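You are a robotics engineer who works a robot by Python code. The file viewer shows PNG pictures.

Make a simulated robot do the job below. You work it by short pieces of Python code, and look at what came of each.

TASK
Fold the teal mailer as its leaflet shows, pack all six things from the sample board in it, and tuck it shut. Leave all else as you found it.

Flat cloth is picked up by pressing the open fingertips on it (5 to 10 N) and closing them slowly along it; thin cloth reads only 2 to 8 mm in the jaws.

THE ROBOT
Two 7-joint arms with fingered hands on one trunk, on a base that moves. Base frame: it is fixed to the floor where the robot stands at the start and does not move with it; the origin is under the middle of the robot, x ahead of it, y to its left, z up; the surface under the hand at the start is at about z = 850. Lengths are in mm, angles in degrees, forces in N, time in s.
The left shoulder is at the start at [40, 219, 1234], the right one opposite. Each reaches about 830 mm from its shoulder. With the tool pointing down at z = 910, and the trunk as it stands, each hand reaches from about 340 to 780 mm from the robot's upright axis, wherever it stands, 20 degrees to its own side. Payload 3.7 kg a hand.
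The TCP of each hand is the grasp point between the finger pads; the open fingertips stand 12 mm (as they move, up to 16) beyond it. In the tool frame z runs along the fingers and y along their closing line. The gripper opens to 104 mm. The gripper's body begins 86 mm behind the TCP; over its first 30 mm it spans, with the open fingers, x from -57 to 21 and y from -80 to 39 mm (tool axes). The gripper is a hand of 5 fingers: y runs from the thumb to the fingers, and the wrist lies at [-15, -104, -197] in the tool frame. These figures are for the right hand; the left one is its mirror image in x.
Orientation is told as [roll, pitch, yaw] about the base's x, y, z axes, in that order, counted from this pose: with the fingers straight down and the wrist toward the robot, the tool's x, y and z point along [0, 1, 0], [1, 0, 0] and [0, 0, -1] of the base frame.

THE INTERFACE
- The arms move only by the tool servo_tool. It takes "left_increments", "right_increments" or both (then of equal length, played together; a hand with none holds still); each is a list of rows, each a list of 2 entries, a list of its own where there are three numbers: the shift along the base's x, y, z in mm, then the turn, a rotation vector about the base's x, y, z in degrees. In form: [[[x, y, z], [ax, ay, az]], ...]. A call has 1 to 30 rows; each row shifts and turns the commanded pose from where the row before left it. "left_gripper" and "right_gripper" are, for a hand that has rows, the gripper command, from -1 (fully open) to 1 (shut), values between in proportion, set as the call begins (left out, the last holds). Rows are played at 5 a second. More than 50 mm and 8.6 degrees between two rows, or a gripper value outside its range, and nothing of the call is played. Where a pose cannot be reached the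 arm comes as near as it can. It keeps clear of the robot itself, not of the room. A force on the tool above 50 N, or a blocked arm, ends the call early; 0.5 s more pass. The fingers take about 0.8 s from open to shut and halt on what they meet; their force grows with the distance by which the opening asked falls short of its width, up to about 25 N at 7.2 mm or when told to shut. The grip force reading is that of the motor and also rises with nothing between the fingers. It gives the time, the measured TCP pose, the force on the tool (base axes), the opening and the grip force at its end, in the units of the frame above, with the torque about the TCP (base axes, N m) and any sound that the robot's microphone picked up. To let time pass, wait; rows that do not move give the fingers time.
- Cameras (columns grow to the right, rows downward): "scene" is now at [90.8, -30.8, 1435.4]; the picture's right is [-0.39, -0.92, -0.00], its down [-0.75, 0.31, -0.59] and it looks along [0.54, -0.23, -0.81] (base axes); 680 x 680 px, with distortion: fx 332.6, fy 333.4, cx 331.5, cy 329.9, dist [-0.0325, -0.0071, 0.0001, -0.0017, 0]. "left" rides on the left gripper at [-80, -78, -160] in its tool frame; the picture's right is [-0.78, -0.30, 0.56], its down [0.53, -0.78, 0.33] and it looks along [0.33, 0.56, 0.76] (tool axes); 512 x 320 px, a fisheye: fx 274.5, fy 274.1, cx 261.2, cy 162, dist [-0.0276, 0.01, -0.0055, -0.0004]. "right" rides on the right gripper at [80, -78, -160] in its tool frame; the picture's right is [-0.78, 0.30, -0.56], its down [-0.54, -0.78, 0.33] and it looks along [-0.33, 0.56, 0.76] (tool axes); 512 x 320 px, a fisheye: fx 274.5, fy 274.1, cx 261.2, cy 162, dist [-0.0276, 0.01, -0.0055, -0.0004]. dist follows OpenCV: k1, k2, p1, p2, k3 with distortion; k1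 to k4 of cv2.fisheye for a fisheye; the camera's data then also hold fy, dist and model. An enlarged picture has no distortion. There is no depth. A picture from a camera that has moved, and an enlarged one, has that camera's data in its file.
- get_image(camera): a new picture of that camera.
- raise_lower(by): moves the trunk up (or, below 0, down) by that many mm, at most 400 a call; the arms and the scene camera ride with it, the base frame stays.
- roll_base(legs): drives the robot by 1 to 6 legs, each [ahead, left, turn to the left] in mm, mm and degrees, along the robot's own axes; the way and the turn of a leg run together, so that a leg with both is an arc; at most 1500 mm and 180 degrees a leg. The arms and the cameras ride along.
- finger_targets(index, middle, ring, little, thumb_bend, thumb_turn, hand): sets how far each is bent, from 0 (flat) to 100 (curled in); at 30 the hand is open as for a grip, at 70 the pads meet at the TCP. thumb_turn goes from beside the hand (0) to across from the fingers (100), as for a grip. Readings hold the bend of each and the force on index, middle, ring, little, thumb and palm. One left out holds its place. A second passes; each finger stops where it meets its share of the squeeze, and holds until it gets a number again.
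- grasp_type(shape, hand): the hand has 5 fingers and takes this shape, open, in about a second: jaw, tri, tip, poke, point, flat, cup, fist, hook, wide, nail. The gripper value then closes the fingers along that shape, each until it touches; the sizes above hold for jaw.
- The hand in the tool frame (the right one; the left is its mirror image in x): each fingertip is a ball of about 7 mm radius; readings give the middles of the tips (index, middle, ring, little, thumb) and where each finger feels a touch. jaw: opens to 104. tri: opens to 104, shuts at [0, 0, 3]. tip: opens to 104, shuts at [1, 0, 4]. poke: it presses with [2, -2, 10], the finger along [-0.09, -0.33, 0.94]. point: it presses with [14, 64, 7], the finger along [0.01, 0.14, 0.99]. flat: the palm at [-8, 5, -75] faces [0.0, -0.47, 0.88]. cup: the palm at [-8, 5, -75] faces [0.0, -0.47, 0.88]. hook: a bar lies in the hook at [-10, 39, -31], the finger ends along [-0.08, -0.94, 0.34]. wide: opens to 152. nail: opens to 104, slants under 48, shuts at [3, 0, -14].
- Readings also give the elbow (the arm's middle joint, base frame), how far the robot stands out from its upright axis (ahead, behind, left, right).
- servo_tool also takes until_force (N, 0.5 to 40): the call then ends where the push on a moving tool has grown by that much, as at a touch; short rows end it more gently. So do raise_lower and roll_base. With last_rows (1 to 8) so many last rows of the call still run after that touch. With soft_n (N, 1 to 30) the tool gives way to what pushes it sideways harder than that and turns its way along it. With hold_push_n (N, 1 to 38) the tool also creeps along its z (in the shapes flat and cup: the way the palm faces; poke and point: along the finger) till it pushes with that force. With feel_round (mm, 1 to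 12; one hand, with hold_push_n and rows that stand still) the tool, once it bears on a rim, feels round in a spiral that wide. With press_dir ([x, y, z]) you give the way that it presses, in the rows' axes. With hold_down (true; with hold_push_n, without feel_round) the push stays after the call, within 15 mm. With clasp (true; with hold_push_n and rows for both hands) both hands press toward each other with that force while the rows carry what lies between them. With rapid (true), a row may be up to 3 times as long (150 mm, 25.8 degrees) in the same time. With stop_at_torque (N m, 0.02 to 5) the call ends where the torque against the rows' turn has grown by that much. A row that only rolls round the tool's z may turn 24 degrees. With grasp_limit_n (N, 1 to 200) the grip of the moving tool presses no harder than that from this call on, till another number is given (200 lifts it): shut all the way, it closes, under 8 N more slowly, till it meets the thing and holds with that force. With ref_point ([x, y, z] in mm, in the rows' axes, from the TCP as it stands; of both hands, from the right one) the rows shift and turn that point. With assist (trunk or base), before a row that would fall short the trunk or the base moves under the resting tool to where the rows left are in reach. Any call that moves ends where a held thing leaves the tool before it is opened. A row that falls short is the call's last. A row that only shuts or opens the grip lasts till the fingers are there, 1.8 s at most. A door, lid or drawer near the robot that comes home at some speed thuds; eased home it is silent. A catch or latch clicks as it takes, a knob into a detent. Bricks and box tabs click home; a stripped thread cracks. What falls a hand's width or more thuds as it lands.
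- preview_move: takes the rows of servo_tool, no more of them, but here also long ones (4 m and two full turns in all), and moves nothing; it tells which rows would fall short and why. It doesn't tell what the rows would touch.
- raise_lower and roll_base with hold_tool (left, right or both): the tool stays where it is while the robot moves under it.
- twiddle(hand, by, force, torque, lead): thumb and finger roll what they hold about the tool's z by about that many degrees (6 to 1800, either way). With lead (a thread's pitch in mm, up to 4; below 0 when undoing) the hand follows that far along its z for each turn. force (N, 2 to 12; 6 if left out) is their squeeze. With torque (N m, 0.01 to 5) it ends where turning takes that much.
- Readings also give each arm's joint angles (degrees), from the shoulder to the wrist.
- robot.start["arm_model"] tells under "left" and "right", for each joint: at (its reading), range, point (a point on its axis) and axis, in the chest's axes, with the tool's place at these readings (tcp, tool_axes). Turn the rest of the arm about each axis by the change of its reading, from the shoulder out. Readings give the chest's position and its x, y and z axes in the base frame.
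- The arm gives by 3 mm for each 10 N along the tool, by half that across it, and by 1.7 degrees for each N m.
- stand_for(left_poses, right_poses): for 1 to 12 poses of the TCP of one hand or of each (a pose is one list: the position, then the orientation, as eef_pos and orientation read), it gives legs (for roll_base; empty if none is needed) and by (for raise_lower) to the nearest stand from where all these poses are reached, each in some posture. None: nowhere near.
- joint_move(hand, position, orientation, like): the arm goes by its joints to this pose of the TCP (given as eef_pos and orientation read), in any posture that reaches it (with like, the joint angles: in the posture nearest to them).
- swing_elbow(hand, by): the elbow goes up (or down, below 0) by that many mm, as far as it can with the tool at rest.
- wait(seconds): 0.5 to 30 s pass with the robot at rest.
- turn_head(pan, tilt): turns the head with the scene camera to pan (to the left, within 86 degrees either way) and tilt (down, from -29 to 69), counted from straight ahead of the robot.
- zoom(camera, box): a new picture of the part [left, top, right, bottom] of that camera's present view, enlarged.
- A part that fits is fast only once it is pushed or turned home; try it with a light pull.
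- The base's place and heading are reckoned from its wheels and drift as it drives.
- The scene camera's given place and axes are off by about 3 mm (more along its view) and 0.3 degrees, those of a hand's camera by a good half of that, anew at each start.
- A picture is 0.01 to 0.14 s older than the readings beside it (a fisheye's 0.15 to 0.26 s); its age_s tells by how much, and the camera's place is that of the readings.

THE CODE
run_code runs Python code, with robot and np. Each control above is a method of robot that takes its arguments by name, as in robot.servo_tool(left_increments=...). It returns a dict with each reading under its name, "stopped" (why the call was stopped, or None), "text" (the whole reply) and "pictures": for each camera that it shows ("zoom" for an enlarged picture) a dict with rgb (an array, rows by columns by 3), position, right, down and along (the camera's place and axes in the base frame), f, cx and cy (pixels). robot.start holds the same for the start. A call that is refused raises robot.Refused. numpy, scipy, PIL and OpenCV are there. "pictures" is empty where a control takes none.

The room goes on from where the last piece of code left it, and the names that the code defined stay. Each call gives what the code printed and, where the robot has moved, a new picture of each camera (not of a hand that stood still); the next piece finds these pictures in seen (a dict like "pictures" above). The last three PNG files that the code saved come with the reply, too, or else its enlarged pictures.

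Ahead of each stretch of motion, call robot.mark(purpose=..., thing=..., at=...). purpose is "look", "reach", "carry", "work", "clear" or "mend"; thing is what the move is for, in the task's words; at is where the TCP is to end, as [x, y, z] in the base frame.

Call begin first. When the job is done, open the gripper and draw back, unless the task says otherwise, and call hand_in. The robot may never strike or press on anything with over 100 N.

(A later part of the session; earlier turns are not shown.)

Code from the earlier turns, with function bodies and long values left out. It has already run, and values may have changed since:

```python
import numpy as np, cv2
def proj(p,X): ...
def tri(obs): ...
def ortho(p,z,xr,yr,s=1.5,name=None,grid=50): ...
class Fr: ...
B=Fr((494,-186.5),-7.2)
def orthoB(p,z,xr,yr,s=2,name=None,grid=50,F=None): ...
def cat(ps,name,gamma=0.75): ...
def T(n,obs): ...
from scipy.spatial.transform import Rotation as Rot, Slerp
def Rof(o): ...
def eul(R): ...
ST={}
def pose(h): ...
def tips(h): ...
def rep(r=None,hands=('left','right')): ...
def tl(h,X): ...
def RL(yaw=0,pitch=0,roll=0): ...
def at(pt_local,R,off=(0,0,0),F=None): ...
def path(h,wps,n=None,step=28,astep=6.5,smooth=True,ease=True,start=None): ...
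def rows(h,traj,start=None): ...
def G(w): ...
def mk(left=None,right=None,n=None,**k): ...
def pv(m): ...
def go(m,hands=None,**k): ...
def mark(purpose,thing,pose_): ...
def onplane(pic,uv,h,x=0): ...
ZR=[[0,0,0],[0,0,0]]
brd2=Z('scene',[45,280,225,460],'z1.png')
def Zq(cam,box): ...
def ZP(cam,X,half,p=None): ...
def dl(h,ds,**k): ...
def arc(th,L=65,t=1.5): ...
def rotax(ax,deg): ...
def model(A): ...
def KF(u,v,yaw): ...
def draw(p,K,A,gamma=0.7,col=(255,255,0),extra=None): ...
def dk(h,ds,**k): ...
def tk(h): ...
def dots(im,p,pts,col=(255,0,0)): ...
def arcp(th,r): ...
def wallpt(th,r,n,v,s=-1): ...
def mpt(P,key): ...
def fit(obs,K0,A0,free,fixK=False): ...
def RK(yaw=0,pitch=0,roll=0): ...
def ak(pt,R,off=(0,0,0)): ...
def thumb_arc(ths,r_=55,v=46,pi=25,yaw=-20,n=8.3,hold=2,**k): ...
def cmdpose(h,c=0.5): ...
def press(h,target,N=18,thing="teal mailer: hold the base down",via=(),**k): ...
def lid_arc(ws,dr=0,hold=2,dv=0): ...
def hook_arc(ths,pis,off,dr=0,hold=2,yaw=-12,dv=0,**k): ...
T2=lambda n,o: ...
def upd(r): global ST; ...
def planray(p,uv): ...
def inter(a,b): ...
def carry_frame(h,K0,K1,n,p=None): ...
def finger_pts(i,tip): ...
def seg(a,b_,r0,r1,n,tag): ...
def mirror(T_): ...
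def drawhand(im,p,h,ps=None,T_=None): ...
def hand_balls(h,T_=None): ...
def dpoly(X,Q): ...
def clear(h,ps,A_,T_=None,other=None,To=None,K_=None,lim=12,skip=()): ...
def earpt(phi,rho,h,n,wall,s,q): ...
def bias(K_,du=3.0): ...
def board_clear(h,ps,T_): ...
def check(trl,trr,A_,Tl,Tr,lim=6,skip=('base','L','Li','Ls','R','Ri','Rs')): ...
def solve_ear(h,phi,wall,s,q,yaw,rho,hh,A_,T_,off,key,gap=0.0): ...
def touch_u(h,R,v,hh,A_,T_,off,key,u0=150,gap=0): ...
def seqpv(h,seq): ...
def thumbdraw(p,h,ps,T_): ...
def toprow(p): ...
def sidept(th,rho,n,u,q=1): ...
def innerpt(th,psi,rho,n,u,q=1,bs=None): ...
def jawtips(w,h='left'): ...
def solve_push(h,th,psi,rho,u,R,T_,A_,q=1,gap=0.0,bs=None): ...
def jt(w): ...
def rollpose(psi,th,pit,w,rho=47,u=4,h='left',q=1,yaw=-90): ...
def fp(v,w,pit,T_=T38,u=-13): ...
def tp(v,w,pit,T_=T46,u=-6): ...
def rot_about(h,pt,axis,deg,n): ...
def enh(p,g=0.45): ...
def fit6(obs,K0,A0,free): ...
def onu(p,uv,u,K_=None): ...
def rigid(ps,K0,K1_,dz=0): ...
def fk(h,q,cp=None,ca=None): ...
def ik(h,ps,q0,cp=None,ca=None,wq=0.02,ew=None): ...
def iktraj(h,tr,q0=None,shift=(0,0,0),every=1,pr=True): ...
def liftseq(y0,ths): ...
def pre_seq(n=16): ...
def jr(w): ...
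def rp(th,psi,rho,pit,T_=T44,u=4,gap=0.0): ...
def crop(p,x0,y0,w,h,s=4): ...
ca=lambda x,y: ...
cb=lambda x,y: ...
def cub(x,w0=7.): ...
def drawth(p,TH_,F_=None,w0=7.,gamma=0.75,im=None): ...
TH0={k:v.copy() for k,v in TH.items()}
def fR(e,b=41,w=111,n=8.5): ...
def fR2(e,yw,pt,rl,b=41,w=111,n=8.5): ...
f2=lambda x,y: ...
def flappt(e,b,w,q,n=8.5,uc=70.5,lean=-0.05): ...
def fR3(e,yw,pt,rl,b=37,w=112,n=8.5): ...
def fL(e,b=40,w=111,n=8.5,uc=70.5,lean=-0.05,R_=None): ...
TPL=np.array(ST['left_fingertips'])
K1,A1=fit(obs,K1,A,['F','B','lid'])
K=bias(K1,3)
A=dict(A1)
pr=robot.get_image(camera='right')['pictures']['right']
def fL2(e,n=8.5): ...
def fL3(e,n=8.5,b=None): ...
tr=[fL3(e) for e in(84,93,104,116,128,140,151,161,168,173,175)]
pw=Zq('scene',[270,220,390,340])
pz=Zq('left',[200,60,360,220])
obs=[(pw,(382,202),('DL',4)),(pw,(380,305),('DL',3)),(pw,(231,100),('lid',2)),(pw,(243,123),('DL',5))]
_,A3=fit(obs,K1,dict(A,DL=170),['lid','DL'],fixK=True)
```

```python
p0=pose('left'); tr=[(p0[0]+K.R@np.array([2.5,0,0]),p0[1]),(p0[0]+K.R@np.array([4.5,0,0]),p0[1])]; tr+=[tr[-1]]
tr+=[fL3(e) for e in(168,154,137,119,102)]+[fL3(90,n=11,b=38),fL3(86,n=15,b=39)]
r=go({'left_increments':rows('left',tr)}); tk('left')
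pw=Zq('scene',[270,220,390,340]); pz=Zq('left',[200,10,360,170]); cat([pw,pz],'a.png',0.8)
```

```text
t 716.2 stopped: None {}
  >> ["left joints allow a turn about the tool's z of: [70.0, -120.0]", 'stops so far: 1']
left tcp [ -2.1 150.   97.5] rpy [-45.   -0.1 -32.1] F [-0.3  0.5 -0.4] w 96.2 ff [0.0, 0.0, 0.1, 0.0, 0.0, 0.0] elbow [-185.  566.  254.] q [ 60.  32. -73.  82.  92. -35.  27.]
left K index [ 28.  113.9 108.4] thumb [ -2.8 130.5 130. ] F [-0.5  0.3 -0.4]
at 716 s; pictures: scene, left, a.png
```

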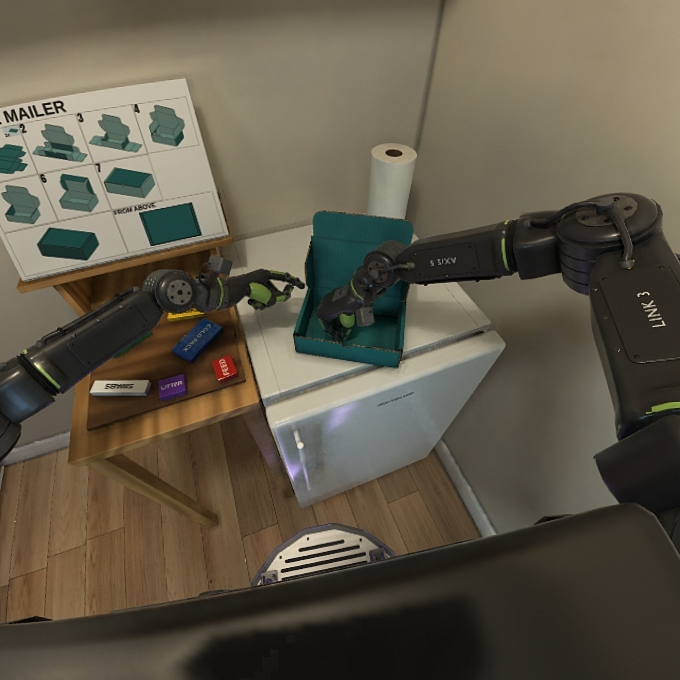

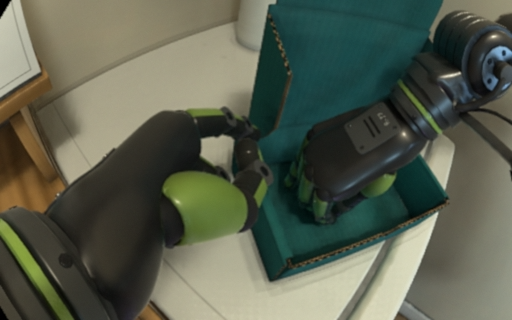

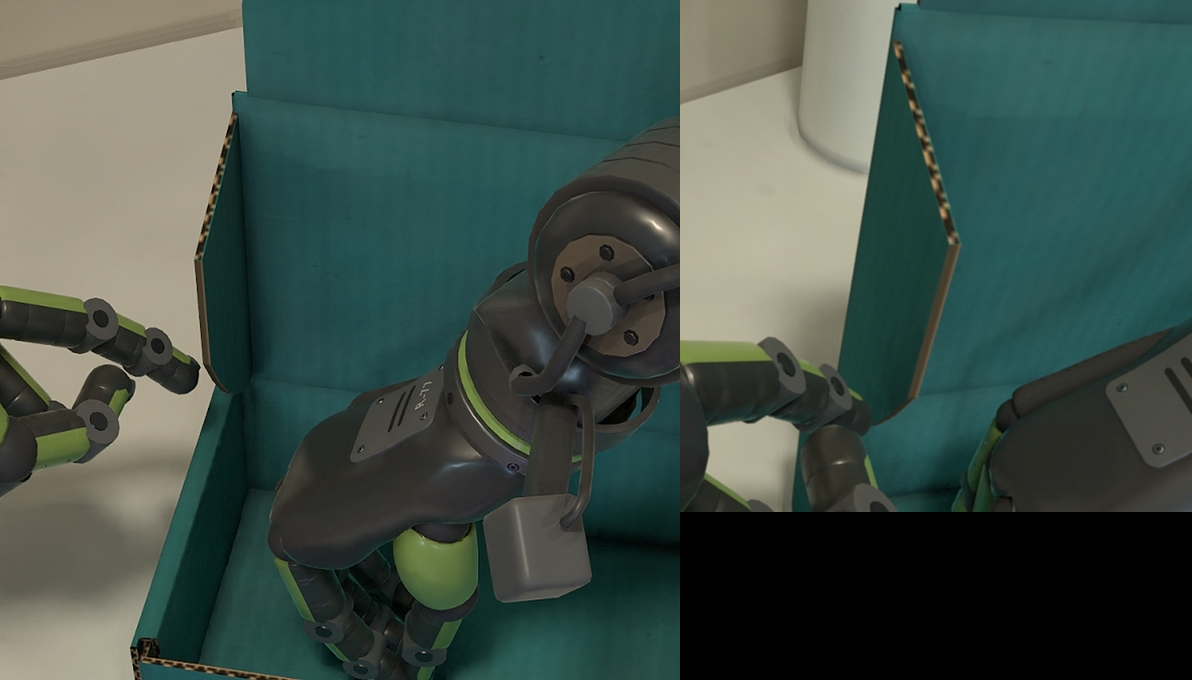

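```python
obs=[(pw,(199,259),('DL',4)),(pw,(207,362),('DL',3)),(pw,(235,93),('lid',2)),(pw,(235,115),('DL',5))]
_,A3=fit(obs,K1,dict(A,DL=88),['lid','DL'],fixK=True); A.update(lid=A3['lid'],DL=A3['DL'])
cam=B.l(brd2['position'])
TH={}
for nm,x in TH0.items():
    x=x.copy(); d=x[:2]-cam[:2]; x[:2]+=3*d/np.linalg.norm(d); TH[nm]=x; print(nm,np.round(x,1))
# shelf geometry over the board
pS=Zq('scene',[0,150,260,410]); cat([pS],'a.png',0.8)
```

```text
K [-40.1  27.1 -31.4] {'lid': 0.7, 'DL': 89.5} res [0.9 1.4 1.1 2.3]
SLIDES [149.4 361.5  -9.   31.2  80.2  10.6]
COLD PACK [ 61.  346.7  40.6  54.7  98.6  11.5]
FEED [-34.5 304.1   6.1  48.4  38.7  14.5]
FEATHERS [114.4 489.7  27.5  38.2  88.3  10. ]
SWABS [ -6.  505.2 -19.9  27.  108.   12. ]
LITTER [-41.3 406.9  -1.2  38.9  48.1  14.8]
at 716 s; pictures: a.png
```

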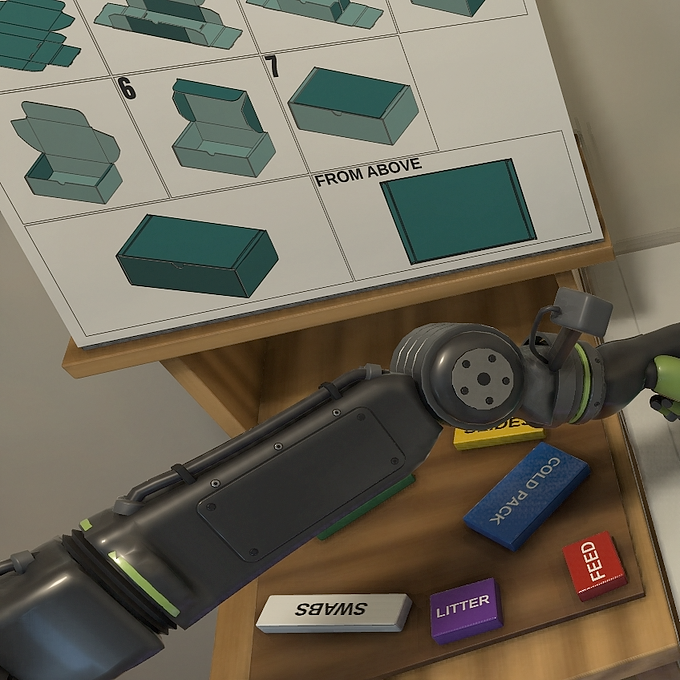

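```python
def gpose(nm,off=0,dw=0,yaw=None,pit=2):
    x=TH[nm]; yw=x[2] if yaw is None else yaw; s=np.radians(x[2])
    return at((x[0]-off*np.sin(s),x[1]+off*np.cos(s),7+11.3+dw),RL(yw,pit))
def thing_clear(h,ps,T_,skip=(),lim=10):
    P,r_,tag=hand_balls(h,T_); X=B.l(P@ps[1].T+ps[0]); out={}
    for nm,x in TH.items():
        if nm in skip: continue
        c,s=np.cos(np.radians(x[2])),np.sin(np.radians(x[2])); D=X-[x[0],x[1],7+x[5]/2]; L_=np.c_[D[:,0]*c+D[:,1]*s,-D[:,0]*s+D[:,1]*c,D[:,2]]
        d=np.linalg.norm(np.maximum(np.abs(L_)-x[3:6]/2,0),axis=1)-r_; i=int(np.argmin(d))
        if d[i]<lim: out[nm]=(tag[i],int(round(d[i])))
    return out
gF=gpose('FEED',0); 
wl=[(pose('left')[0]+K.R@np.array([-25,40,-5]),RK(10,0,-30)),(gF[0]+[0,0,40],gF[1]),(gF[0]+[0,0,22],gF[1])]
wr=[ak((-26,8,90),RK(86,-8)),ak((-32,-50,190),RK(88,-4)),ak((5,-118,268),RK(90,0)),ak((100,-128,282),RK(90,0))]
trr=path('right',wr); trl=path('left',wl,n=len(trr))
check(trl,trr,A,jt(64),jr(2),lim=10,skip=('base',)); iktraj('left',trl,every=5); iktraj('right',trr,every=3)
for nm,of,w_ in(('FEED',0,62),('LITTER',2,53),('COLD PACK',-7,69),('FEATHERS',-7,52),('SLIDES',-7,45),('SWABS',-7,41)):
    g_=gpose(nm,of); q,e_,el=ik('left',g_,[60,30,-70,80,70,-50,20]); print(nm,np.round(q),round(e_,1),np.round(el),thing_clear('left',g_,jt(w_),lim=12),{k:v for k,v in clear('left',g_,A,jt(w_),other=False).items() if k!='table'})
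```

```text
18 L [-143.  239.   40.] {'BOARD': ('thumb3', 1)}
0 q [ 61.  33. -75.  84.  87. -35.  32.] err 0.0 elbow [-183.  575.  258.]
5 q [ 63.  38. -77.  96.  58. -42.  60.] err 0.0 elbow [-189.  600.  271.]
10 q [ 63.  43. -78. 110.  38. -66.  80.] err 0.0 elbow [-199.  622.  276.]
15 q [ 63.  40. -83. 114.  28. -86.  90.] err 0.0 elbow [-193.  607.  269.]
18 q [ 61.  37. -85. 111.  25. -88.  92.] err 0.0 elbow [-193.  596.  259.]
0 q [  92.   30. -122.   82.  -70.   33.  156.] err 0.0 elbow [-283. -158.  386.]
3 q [  98.   34. -121.   88.  -70.   36.  157.] err 0.0 elbow [-299. -175.  415.]
6 q [ 105.   42. -119.   96.  -67.   41.  156.] err 0.0 elbow [-336. -205.  442.]
9 q [ 111.   52. -115.   99.  -61.   50.  148.] err 0.0 elbow [-386. -236.  455.]
12 q [ 114.   58. -110.   92.  -53.   62.  136.] err 0.0 elbow [-417. -251.  457.]
15 q [ 112.   55. -108.   79.  -49.   68.  128.] err 0.0 elbow [-400. -243.  457.]
18 q [ 108.   45. -107.   58.  -45.   75.  118.] err 0.0 elbow [-352. -215.  456.]
FEED [ 45.  34. -69. 109.  15. -89.  82.] 0.0 [-227.  589.  200.] {'FEED': ('index3', 7)} {}
LITTER [ 39.  55. -64. 118.  21. -73.  73.] 0.0 [-280.  689.  239.] {'SWABS': ('little3', 7), 'LITTER': ('index3', 7)} {}
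COLD PACK [ 58.  24. -73.  79.  23. -96. 101.] 0.0 [-182.  530.  234.] {'COLD PACK': ('index3', 7)} {}
FEATHERS [ 55.  43. -67.  79.  28. -72.  78.] 0.0 [-214.  628.  253.] {'FEATHERS': ('index3', 7)} {}
SLIDES [ 61.  32. -71.  67.  40. -52.  45.] 0.0 [-183.  571.  255.] {'SLIDES': ('index3', 7)} {}
SWABS [ 44.  71. -68. 107.  44. -40.  42.] 0.0 [-313.  740.  304.] {'SWABS': ('index3', 7)} {}
at 716 s; pictures: none, as the robot has not moved
```

```python
mark("reach","FEED",gF)
r=robot.grasp_type(shape='jaw',hand='left'); upd(r)
r=go({'left_increments':rows('left',trl),'right_increments':rows('right',trr,start=cmdpose('right'))},left_gripper=G(62),grasp_limit_n=200)
print(ST['left_fingertips']); print(np.round(B.l(tips('left')),1))
pl=robot.get_image(camera='left')['pictures']['left']; pr=robot.get_image(camera='right')['pictures']['right']; pa=Zq('scene',[170,310,270,410])
cat([drawth(pa,TH0),cv2.resize(drawth(pl,TH),None,fx=2,fy=2)],'a.png',1)
```

```text
t 722.4 stopped: None {}
  >> ["left joints allow a turn about the tool's z of: [70.0, -90.0]", "right joints allow a turn about the tool's z of: [40.0, -30.0]", 'stops so far: 1']
left tcp [-33.5 302.8  39.7] rpy [-0.  -2.2  5.9] F [ 0.1 -0.4 -0.7] w 63.6 ff [0.0, 0.1, 0.0, 0.0, 0.0, 0.0] elbow [-192.  596.  271.] q [ 63.  38. -87. 112.  26. -87.  94.]
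right tcp [ -22.4 -139.5  278.7] rpy [-0.3  0.6 58.5] F [ 0.9 -0.3  1.9] w 0.4 ff [0.0, 0.0, 0.0, 0.0, 0.0, 0.1] elbow [-361. -222.  454.] q [ 109.   47. -107.   61.  -46.   74.  120.]
[[-5.9, 36.6, 4.0], [10.4, 37.3, 4.0], [27.7, 37.7, 0.2], [43.5, 40.5, -12.4], [0.1, -39.2, 2.1]]
[[  3.6 300.7  37.1]
 [  2.6 317.   37.1]
 [  1.1 334.2  40.9]
 [  1.8 350.2  53.6]
 [-72.4 298.9  36.1]]
at 722 s; pictures: scene, right, left, a.png
```

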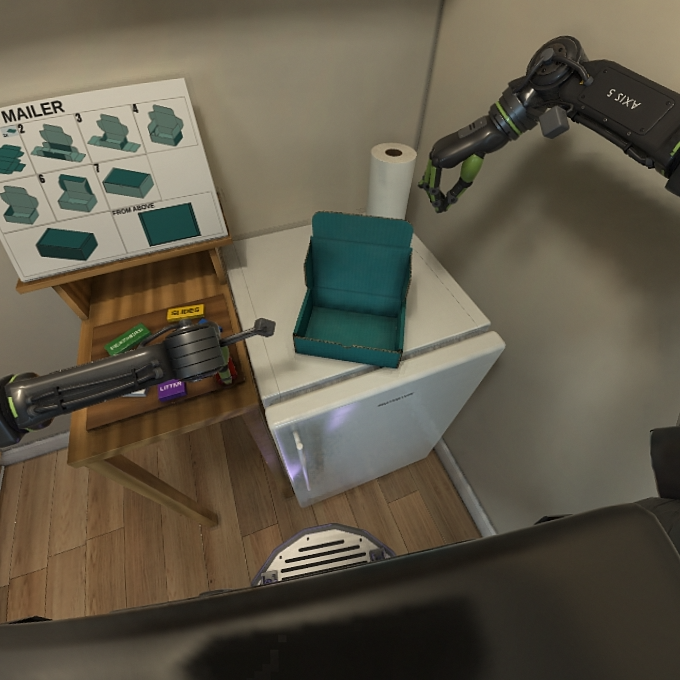

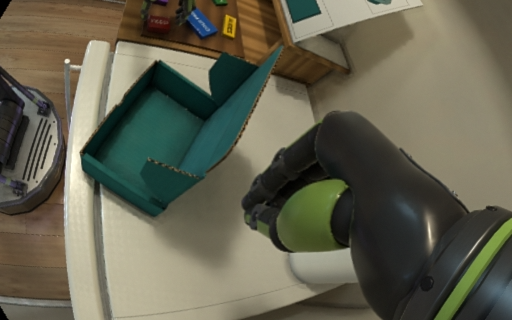

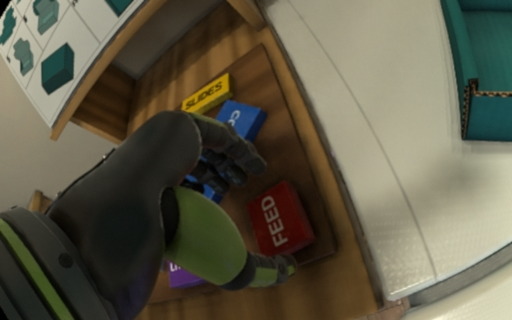

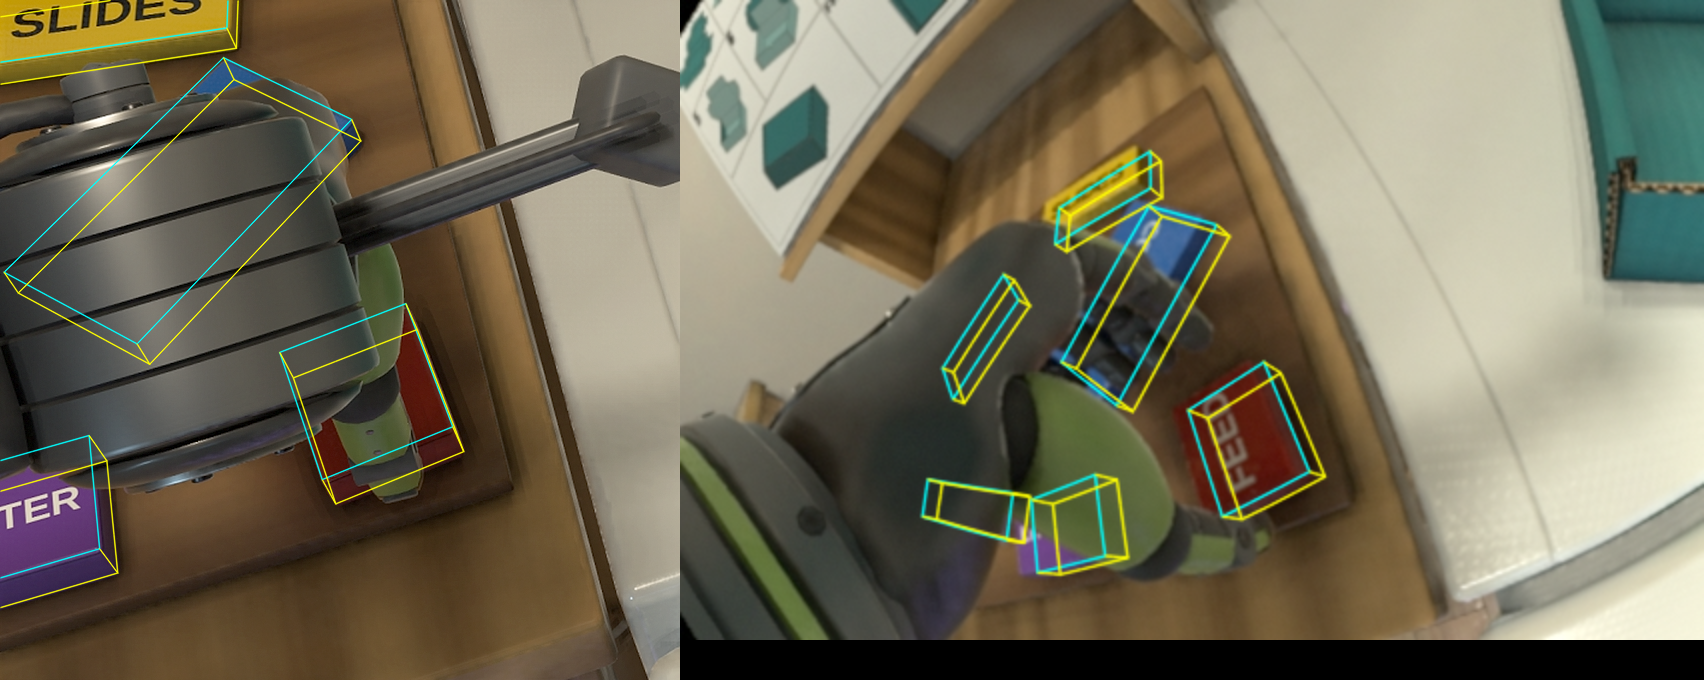

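```python
pz=Zq('right',[135,0,215,50]); t_=tips('left')
def marktips(im,p,t_,s=1):
    for x in t_:
        z=(x-p['position'])@p['along']
        if z>5: c=proj(p,x)*s; cv2.circle(im,(int(c[0]),int(c[1])),int(s*p['f']*7/z),(255,0,255),1)
    return im
pz3=Zq('left',[200,120,340,300])
cat([marktips(drawth(pa,TH0),pa,t_),marktips(drawth(pz,TH),pz,t_),marktips(drawth(pz3,TH),pz3,t_)],'a.png',1)
```

```text
at 722 s; pictures: a.png
```

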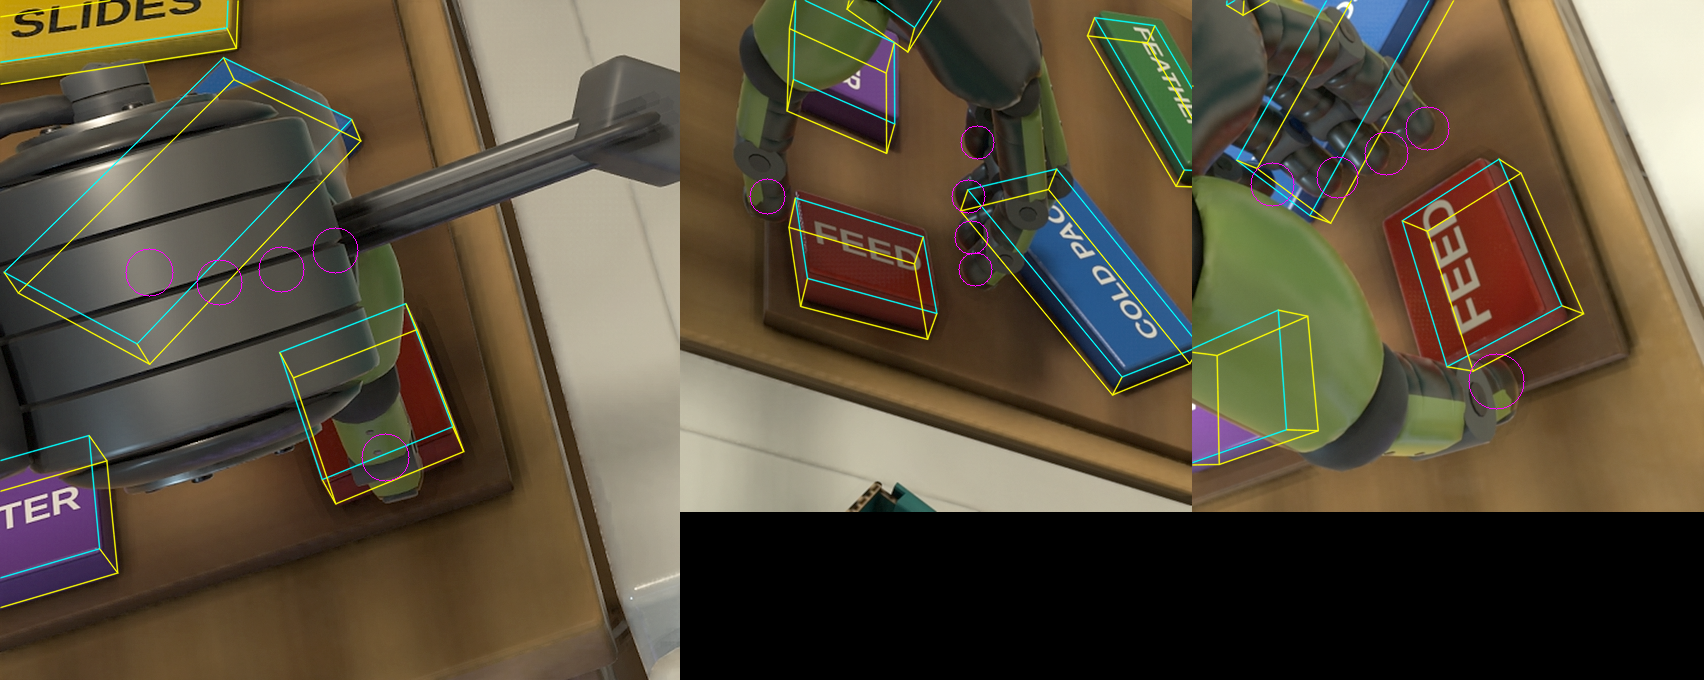

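```python
tr=path('left',[(gF[0]+[0,0,-3],gF[1])],n=8,ease=False)
r=go({'left_increments':rows('left',tr)},until_force=2); print(np.round(B.l(tips('left')),1))
```

```text
t 724.7 stopped: stopped in row 8 (left hand): the force on the tool changed by as much as was asked; the commanded pose now lies on the row's line, as far along as the tool got {}
  >> ["left joints allow a turn about the tool's z of: [70.0, -90.0]", 'stops so far: 1', "stopped in row 8 (left hand): the force on the tool changed by as much as was asked; the commanded pose now lies on the row's line, as far along as the tool got"]
left tcp [-33.8 306.3  19.9] rpy [ 0.  -2.   6.3] F [0.2 0.  0.4] w 60.7 ff [0.0, 0.1, 0.0, 0.0, 0.0, 0.0] elbow [-192.  595.  265.] q [ 62.  38. -89. 110.  24. -85.  96.]
[[  5.  304.6  17.4]
 [  2.3 320.7  17.2]
 [  0.7 338.   21. ]
 [  1.3 353.9  33.7]
 [-72.  302.2  15.7]]
at 725 s; pictures: scene, left
```

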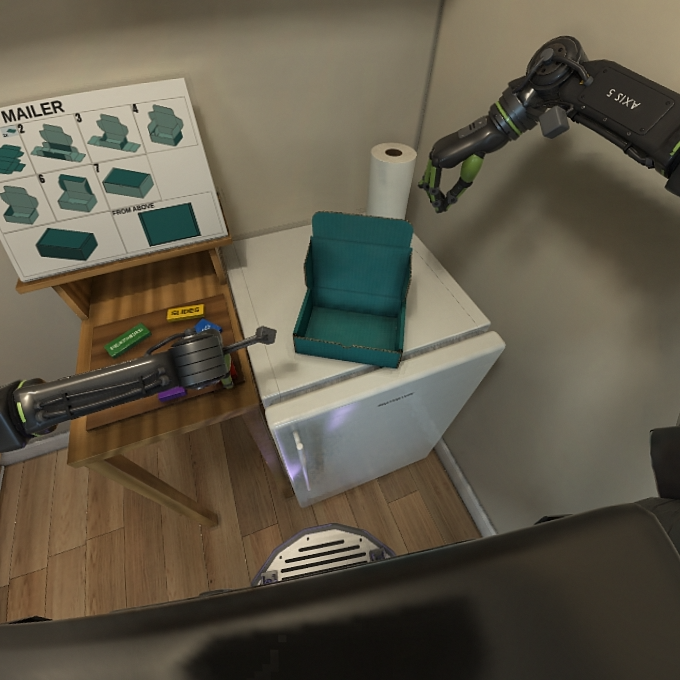

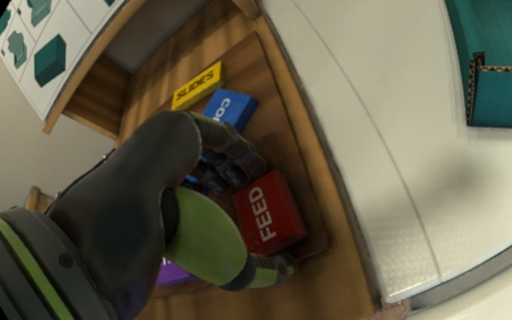

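```python
r=go({'left_increments':[ZR]*2},left_gripper=1,grasp_limit_n=10); print(ST['left_fingertips'],ST.get('left_touch'))
def carry(uv,wt,pit=2,up=96):
    "waypoints from the present grasp to the place uv in the mailer, TCP ending at height wt"
    p0,Ra=pose('left'); Rb=RK(0,pit); end=ak((uv[0],uv[1],wt),Rb)
    w1=(p0+[0,0,30],Ra); k0=K.l(p0)
    sl=Slerp([0,1],Rot.from_matrix([Ra,Rb]))
    mid=ak((min(k0[0]*0.4-45,-58),150,up+4),sl(0.8).as_matrix())
    w2=ak((-48,max(uv[1]+12,40) if uv[1]>0 else 30,up+2),Rb); w3=ak((uv[0]-8,uv[1]+2,up-12),Rb); w4=ak((uv[0],uv[1],wt+22),Rb)
    return [w1,mid,w2,w3,w4,end]
wl=carry((-2,-58),14.5+6); trl=path('left',wl,step=34)
check(trl,None,A,None,None,lim=10,skip=('base',)); iktraj('left',trl,every=4); print(len(trl))
print(np.round([K.l(p[0]) for p in trl]).tolist())
```

```text
t 726.4 stopped: None {}
  >> ["left joints allow a turn about the tool's z of: [70.0, -90.0]", 'stops so far: 1']
left tcp [-33.1 305.4  21. ] rpy [ 0.  -2.   6.3] F [0.1 0.1 0.4] w 44.0 ff [6.4, 3.3, 0.0, 0.0, 9.6, 0.0] elbow [-192.  599.  262.] q [ 62.  38. -89. 110.  24. -85.  96.]
[[-6.8, 28.6, 4.1], [11.3, 29.1, 4.1], [29.0, 23.4, 0.0], [42.9, 25.2, -12.1], [0.1, -31.0, 3.1]] [[-5.5, 24.4, 3.9], [10.8, 24.1, 3.7], None, None, [-0.3, -26.5, 3.7]]
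0 L [-142.  241.   41.] {'BOARD': ('thumb3', 1)}
0 q [ 63.  38. -88. 112.  26. -87.  95.] err 0.0 elbow [-187.  596.  269.]
4 q [ 69.  38. -86. 115.  32. -82.  83.] err 0.0 elbow [-179.  597.  292.]
8 q [ 72.  26. -87. 107.  37. -75.  71.] err 0.0 elbow [-154.  532.  298.]
12 q [ 73.   3. -88.  87.  37. -73.  68.] err 0.0 elbow [-153.  406.  295.]
16 q [ 70.  -9. -90.  68.  35. -67.  67.] err 0.0 elbow [-180.  340.  280.]
18 q [ 67. -11. -93.  64.  32. -63.  67.] err 0.0 elbow [-189.  336.  263.]
19
[[-142.0, 241.0, 41.0], [-142.0, 241.0, 54.0], [-140.0, 237.0, 64.0], [-137.0, 228.0, 74.0], [-130.0, 214.0, 84.0], [-122.0, 195.0, 92.0], [-112.0, 172.0, 98.0], [-101.0, 148.0, 100.0], [-89.0, 122.0, 100.0], [-75.0, 91.0, 99.0], [-61.0, 59.0, 99.0], [-48.0, 29.0, 98.0], [-34.0, -2.0, 96.0], [-21.0, -32.0, 92.0], [-13.0, -51.0, 87.0], [-8.0, -57.0, 79.0], [-3.0, -58.0, 58.0], [-2.0, -58.0, 38.0], [-2.0, -58.0, 20.0]]
at 726 s; pictures: scene, left
```

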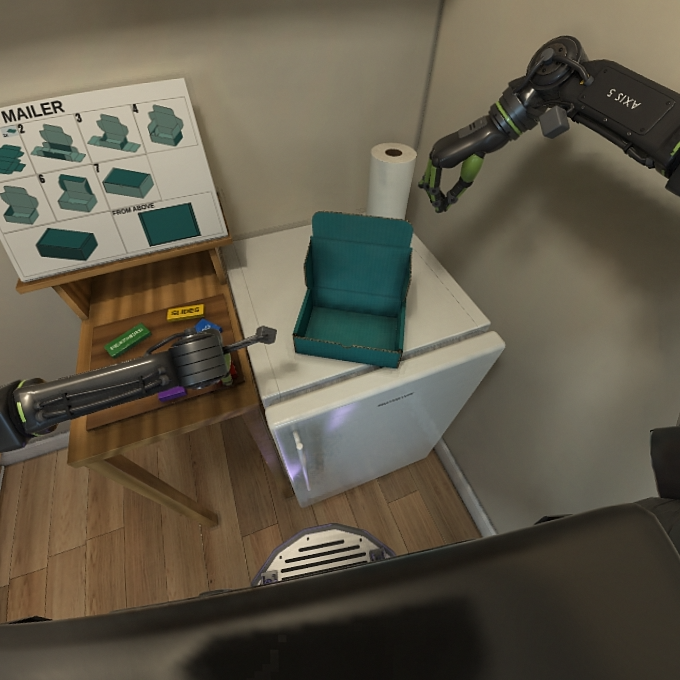

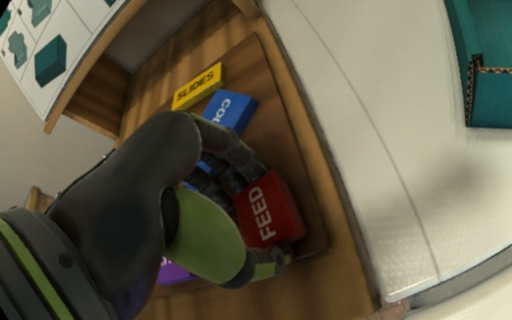

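```python
def place(nm,uv,wt,up=96):
    wl=carry(uv,wt+7,up=up); trl=path('left',wl,step=32); mark("carry",nm,ak((uv[0],uv[1],wt),RK(0,2)))
    r=go({'left_increments':rows('left',trl)})
    if r['stopped']: return r
    r=go({'left_increments':[[[0,0,-3],[0,0,0]]]*5},until_force=1.8); tk('left'); return r
r=place('FEED',(-2,-58),16)
pz=Zq('right',[70,50,230,210]); pw=Zq('scene',[280,270,420,380]); cat([pw,pz],'a.png',0.7)
```

```text
t 731.2 stopped: None {}
  >> ["left joints allow a turn about the tool's z of: [80.0, -30.0]", 'stops so far: 1']
left tcp [-71.5 -22.1  22.2] rpy [ -0.   -1.8 -31.8] F [ 0.6  0.5 -0.2] w 44.0 ff [6.1, 3.3, 0.0, 0.0, 9.5, 0.0] elbow [-189.  340.  259.] q [ 66.  -9. -92.  66.  32. -64.  67.]
t 732.6 stopped: stopped in row 4 (left hand): the force on the tool changed by as much as was asked; the commanded pose now lies on the row's line, as far along as the tool got {}
  >> ["left joints allow a turn about the tool's z of: [80.0, -30.0]", 'stops so far: 1', "stopped in row 4 (left hand): the force on the tool changed by as much as was asked; the commanded pose now lies on the row's line, as far along as the tool got"]
left tcp [-70.2 -22.4  16.5] rpy [ -0.   -1.8 -31.8] F [0.1 0.5 0.6] w 43.9 ff [6.1, 3.4, 0.0, 0.0, 9.6, 0.0] elbow [-191.  341.  260.] q [ 66. -10. -92.  65.  31. -63.  67.]
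left K index [ 25.8 -65.2  13.3] thumb [-33.8 -57.9  12.4] F [-0.2  0.5  0.6]
at 733 s; pictures: scene, left, a.png
```

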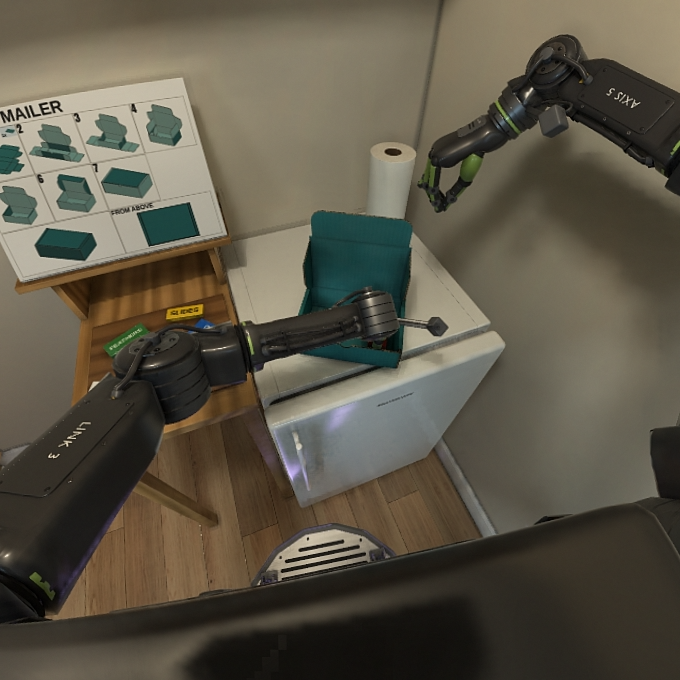

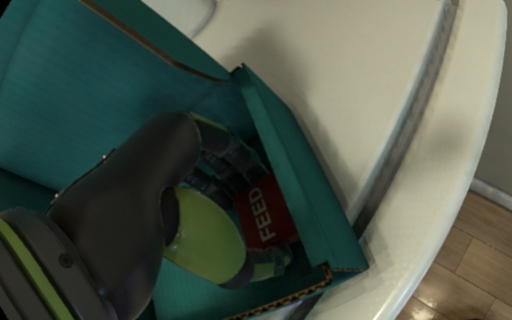

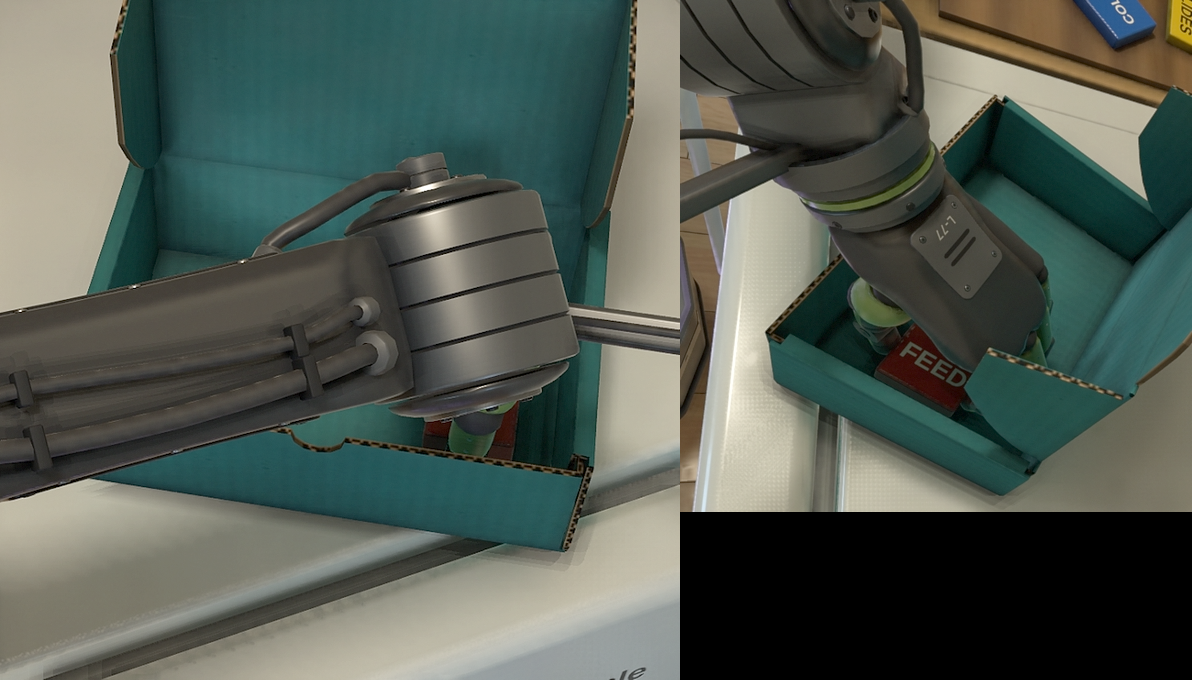

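```python
WT=20.3
def fetch(nm,off,ow,rel,prev,up=94,dw=0):
    g_=gpose(nm,off,dw=WT-18.3+dw); p0,Ra=pose('left'); k0=K.l(p0); kg=K.l(g_[0]); sl=Slerp([0,1],Rot.from_matrix([Ra,g_[1]]))
    wl=[ak((k0[0]-2,k0[1],max(k0[2]+18,60)),Ra),ak((k0[0]-10,k0[1]+3,up-6),Ra),ak((-48,max(k0[1]+12,40) if k0[1]>0 else 30,up+2),Ra),ak((min(kg[0]*0.4-45,-58),150,up+4),sl(0.25).as_matrix()),(g_[0]+B.R@np.array([-10,-12,48]),g_[1]),(g_[0]+[0,0,22],g_[1])]
    trl=[(p0+[0,0,0.5],Ra),(p0+[0,0,1],Ra)]+path('left',wl,step=34)
    for p_ in trl[2:]:
        c=clear('left',p_,A,jt(max(ow,rel)),lim=3,skip=('base',)); c.pop('table',None); c.update(thing_clear('left',p_,jt(max(ow,rel)),skip=done,lim=3))
        if c: print('!',np.round(K.l(p_[0])),c); 
    assert len(trl)<=30
    mark("clear",prev,wl[1]); r=go({'left_increments':rows('left',trl[:2])},left_gripper=G(rel)) if False else None
    mark("reach",nm,g_)
    r=go({'left_increments':rows('left',trl)},left_gripper=G(rel))
    return g_
def down(g_,ow=None):
    tr=path('left',[(g_[0]+[0,0,-2],g_[1])],n=6,ease=False)
    r=go({'left_increments':rows('left',tr)},until_force=2,**({} if ow is None else {'left_gripper':G(ow)})); print(np.round(B.l(tips('left')),1)[[0,1,4]].tolist())
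def look(name='a.png'):
    pl=robot.get_image(camera='left')['pictures']['left']; pz=Zq('left',[180,110,350,300]); c=proj(robot.get_image(camera='scene')['pictures']['scene'],K.w([0,0,30])); pw=Zq('scene',[c[0]-70,c[1]-70,c[0]+70,c[1]+70])
    cat([pw,marktips(drawth(pz,{k:v for k,v in TH.items() if k not in done}),pz,tips('left'))],name,0.75); return pw
done=['FEED']
g_=fetch('LITTER',1,56,56,'FEED'); pw=look()
```

```text
t 738.3 stopped: None {}
  >> ["left joints allow a turn about the tool's z of: [50.0, -100.0]", 'stops so far: 1']
left tcp [-43.4 409.4  43.7] rpy [ 0.  -2.1 -0.9] F [-0.2  0.6  0.1] w 55.0 ff [0.0, 0.0, 0.0, 0.0, 0.1, 0.1] elbow [-254.  699.  299.] q [ 61.  60. -87. 122.  26. -71.  84.]
at 738 s; pictures: scene, left, a.png
```

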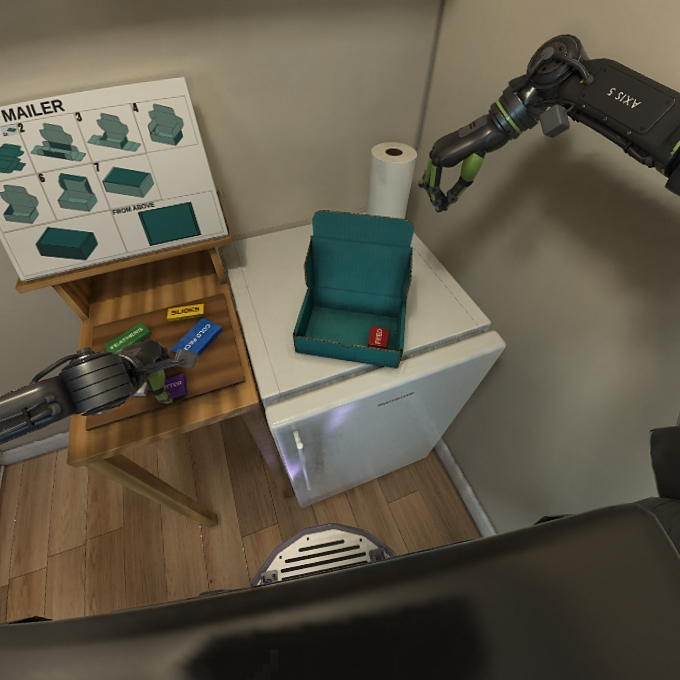

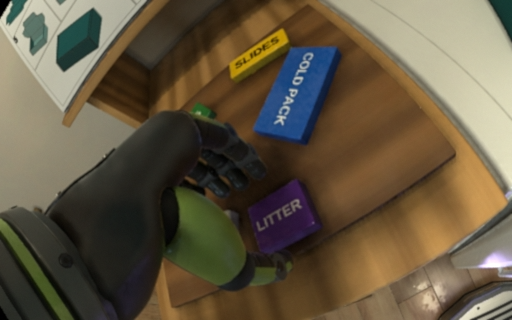

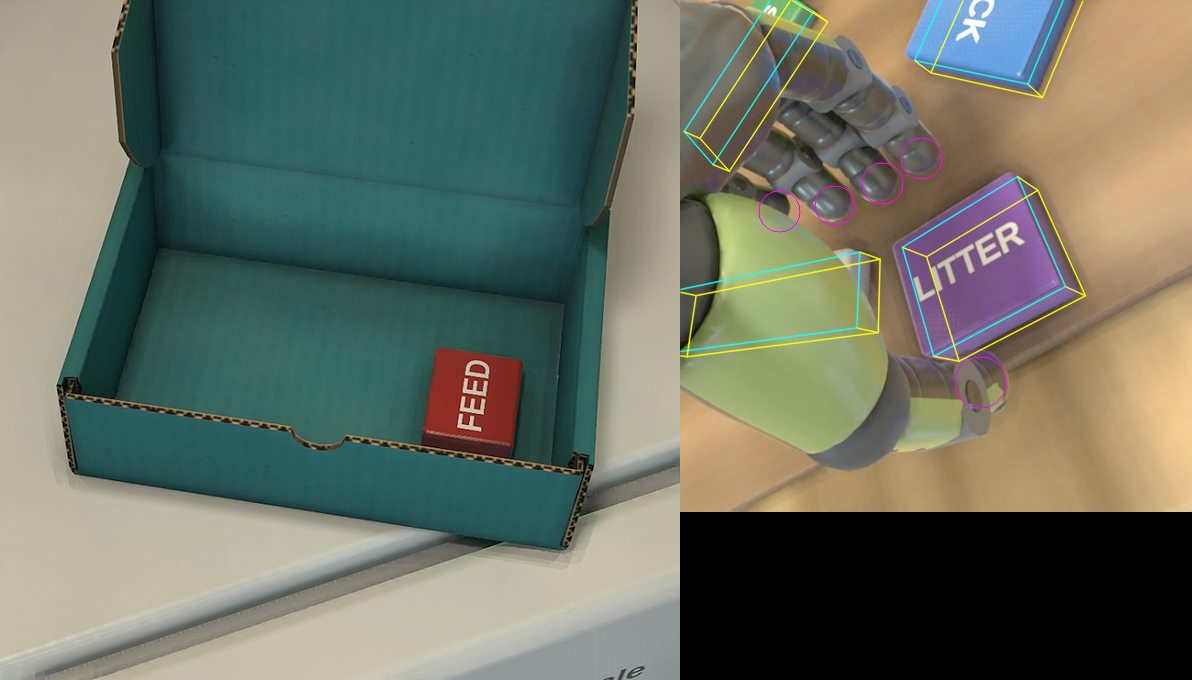

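```python
def grip(w_expect):
    r=go({'left_increments':[ZR]*2},left_gripper=1,grasp_limit_n=10)
    if ST['left_finger forces'][4]<5: r=go({'left_increments':[ZR]*2},left_gripper=1,grasp_limit_n=10)
    print(ST.get('left_touch')); return ST['left_finger forces'][4]>5 and abs(ST['left_grip_width']-w_expect)<7
down(g_)
if grip(37): 
    r=place('LITTER',(-3,-58),31,up=98); done.append('LITTER')
pz=Zq('right',[70,50,230,210]); cat([pz],'a.png',0.7)
```

```text
t 740.5 stopped: None {}
  >> ["left joints allow a turn about the tool's z of: [50.0, -100.0]", 'stops so far: 1']
left tcp [-40.  406.2  19.3] rpy [ 0.  -2.  -1.3] F [0.2 0.5 0.8] w 55.2 ff [0.0, 0.1, 0.0, 0.0, 0.0, 0.0] elbow [-251.  694.  289.] q [ 58.  58. -87. 118.  23. -68.  85.]
[[-5.8, 399.8, 16.4], [-5.0, 415.7, 16.1], [-75.9, 407.2, 14.7]]
t 741.8 stopped: None {}
  >> ["left joints allow a turn about the tool's z of: [50.0, -100.0]", 'stops so far: 1']
left tcp [-40.2 406.2  20.3] rpy [ 0.  -1.9 -1.3] F [-0.2  0.5  1.8] w 34.9 ff [1.2, 1.0, 0.7, 0.0, 3.6, 0.1] elbow [-251.  694.  289.] q [ 58.  58. -87. 118.  23. -68.  84.]
t 742.4 stopped: None {}
  >> ["left joints allow a turn about the tool's z of: [50.0, -100.0]", 'stops so far: 1']
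left tcp [-40.1 406.4  20.3] rpy [ 0.1 -2.1 -1.3] F [-0.5  0.1  1.1] w 33.7 ff [5.1, 4.1, 2.1, 0.0, 11.6, 0.1] elbow [-251.  694.  289.] q [ 58.  58. -87. 118.  23. -69.  84.]
[[-7.6, 18.1, 3.5], [10.9, 18.6, 6.7], [27.0, 16.5, 0.7], None, [-0.3, -22.2, 3.6]]
t 747.8 stopped: None {}
  >> ["left joints allow a turn about the tool's z of: [80.0, -30.0]", 'stops so far: 1']
left tcp [-68.4 -21.8  36.3] rpy [ -0.1  -2.  -31.2] F [-0.2  0.1  0.4] w 33.3 ff [4.9, 3.5, 1.9, 0.0, 10.4, 0.1] elbow [-185.  343.  268.] q [ 67.  -9. -90.  68.  32. -66.  67.]
t 749.2 stopped: stopped in row 4 (left hand): the force on the tool changed by as much as was asked; the commanded pose now lies on the row's line, as far along as the tool got {}
  >> ["left joints allow a turn about the tool's z of: [80.0, -30.0]", 'stops so far: 1', "stopped in row 4 (left hand): the force on the tool changed by as much as was asked; the commanded pose now lies on the row's line, as far along as the tool got"]
left tcp [-69.2 -21.9  31.8] rpy [ -0.2  -2.  -31.2] F [-1. -0.  1.] w 33.4 ff [5.1, 3.4, 2.0, 0.1, 10.5, 0.0] elbow [-189.  341.  267.] q [ 67.  -9. -90.  67.  32. -65.  67.]
left K index [ 20.9 -63.   28.2] thumb [-29.2 -58.   27.4] F [-0.8 -0.5  1. ]
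at 749 s; pictures: scene, left, a.png
```

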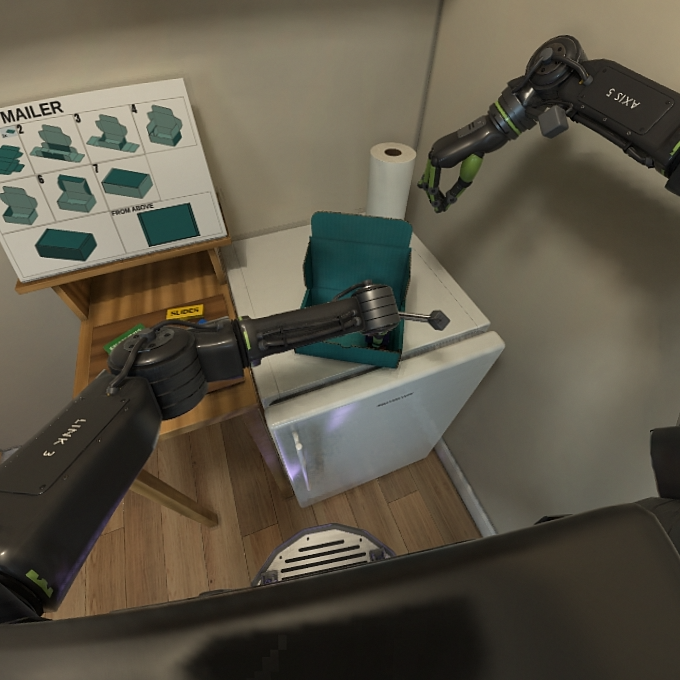

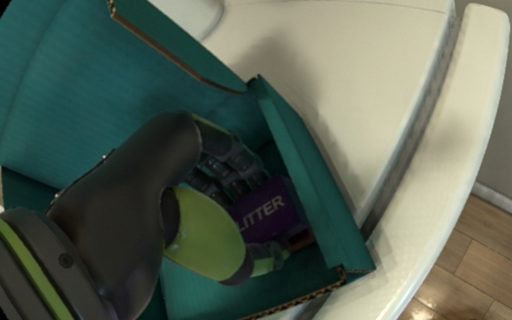

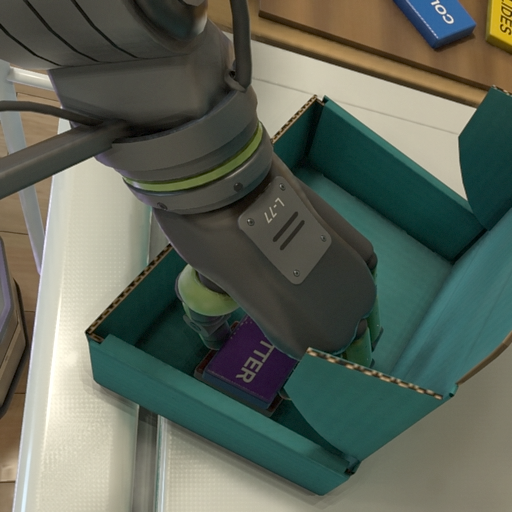

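```python
g_=fetch('COLD PACK',-5,70,58,'LITTER'); pw=look()
```

```text
t 756.1 stopped: None {}
  >> ["left joints allow a turn about the tool's z of: [170.0, -70.0]", 'stops so far: 1']
left tcp [ 65.5 341.5  43. ] rpy [ 0.1 -1.9 40.7] F [-0.3 -0.2  0.4] w 59.3 ff [0.1, 0.0, 0.0, 0.0, 0.1, 0.0] elbow [-168.  542.  264.] q [ 64.  27. -79.  84.  30. -97. 105.]
at 756 s; pictures: scene, left, a.png
```

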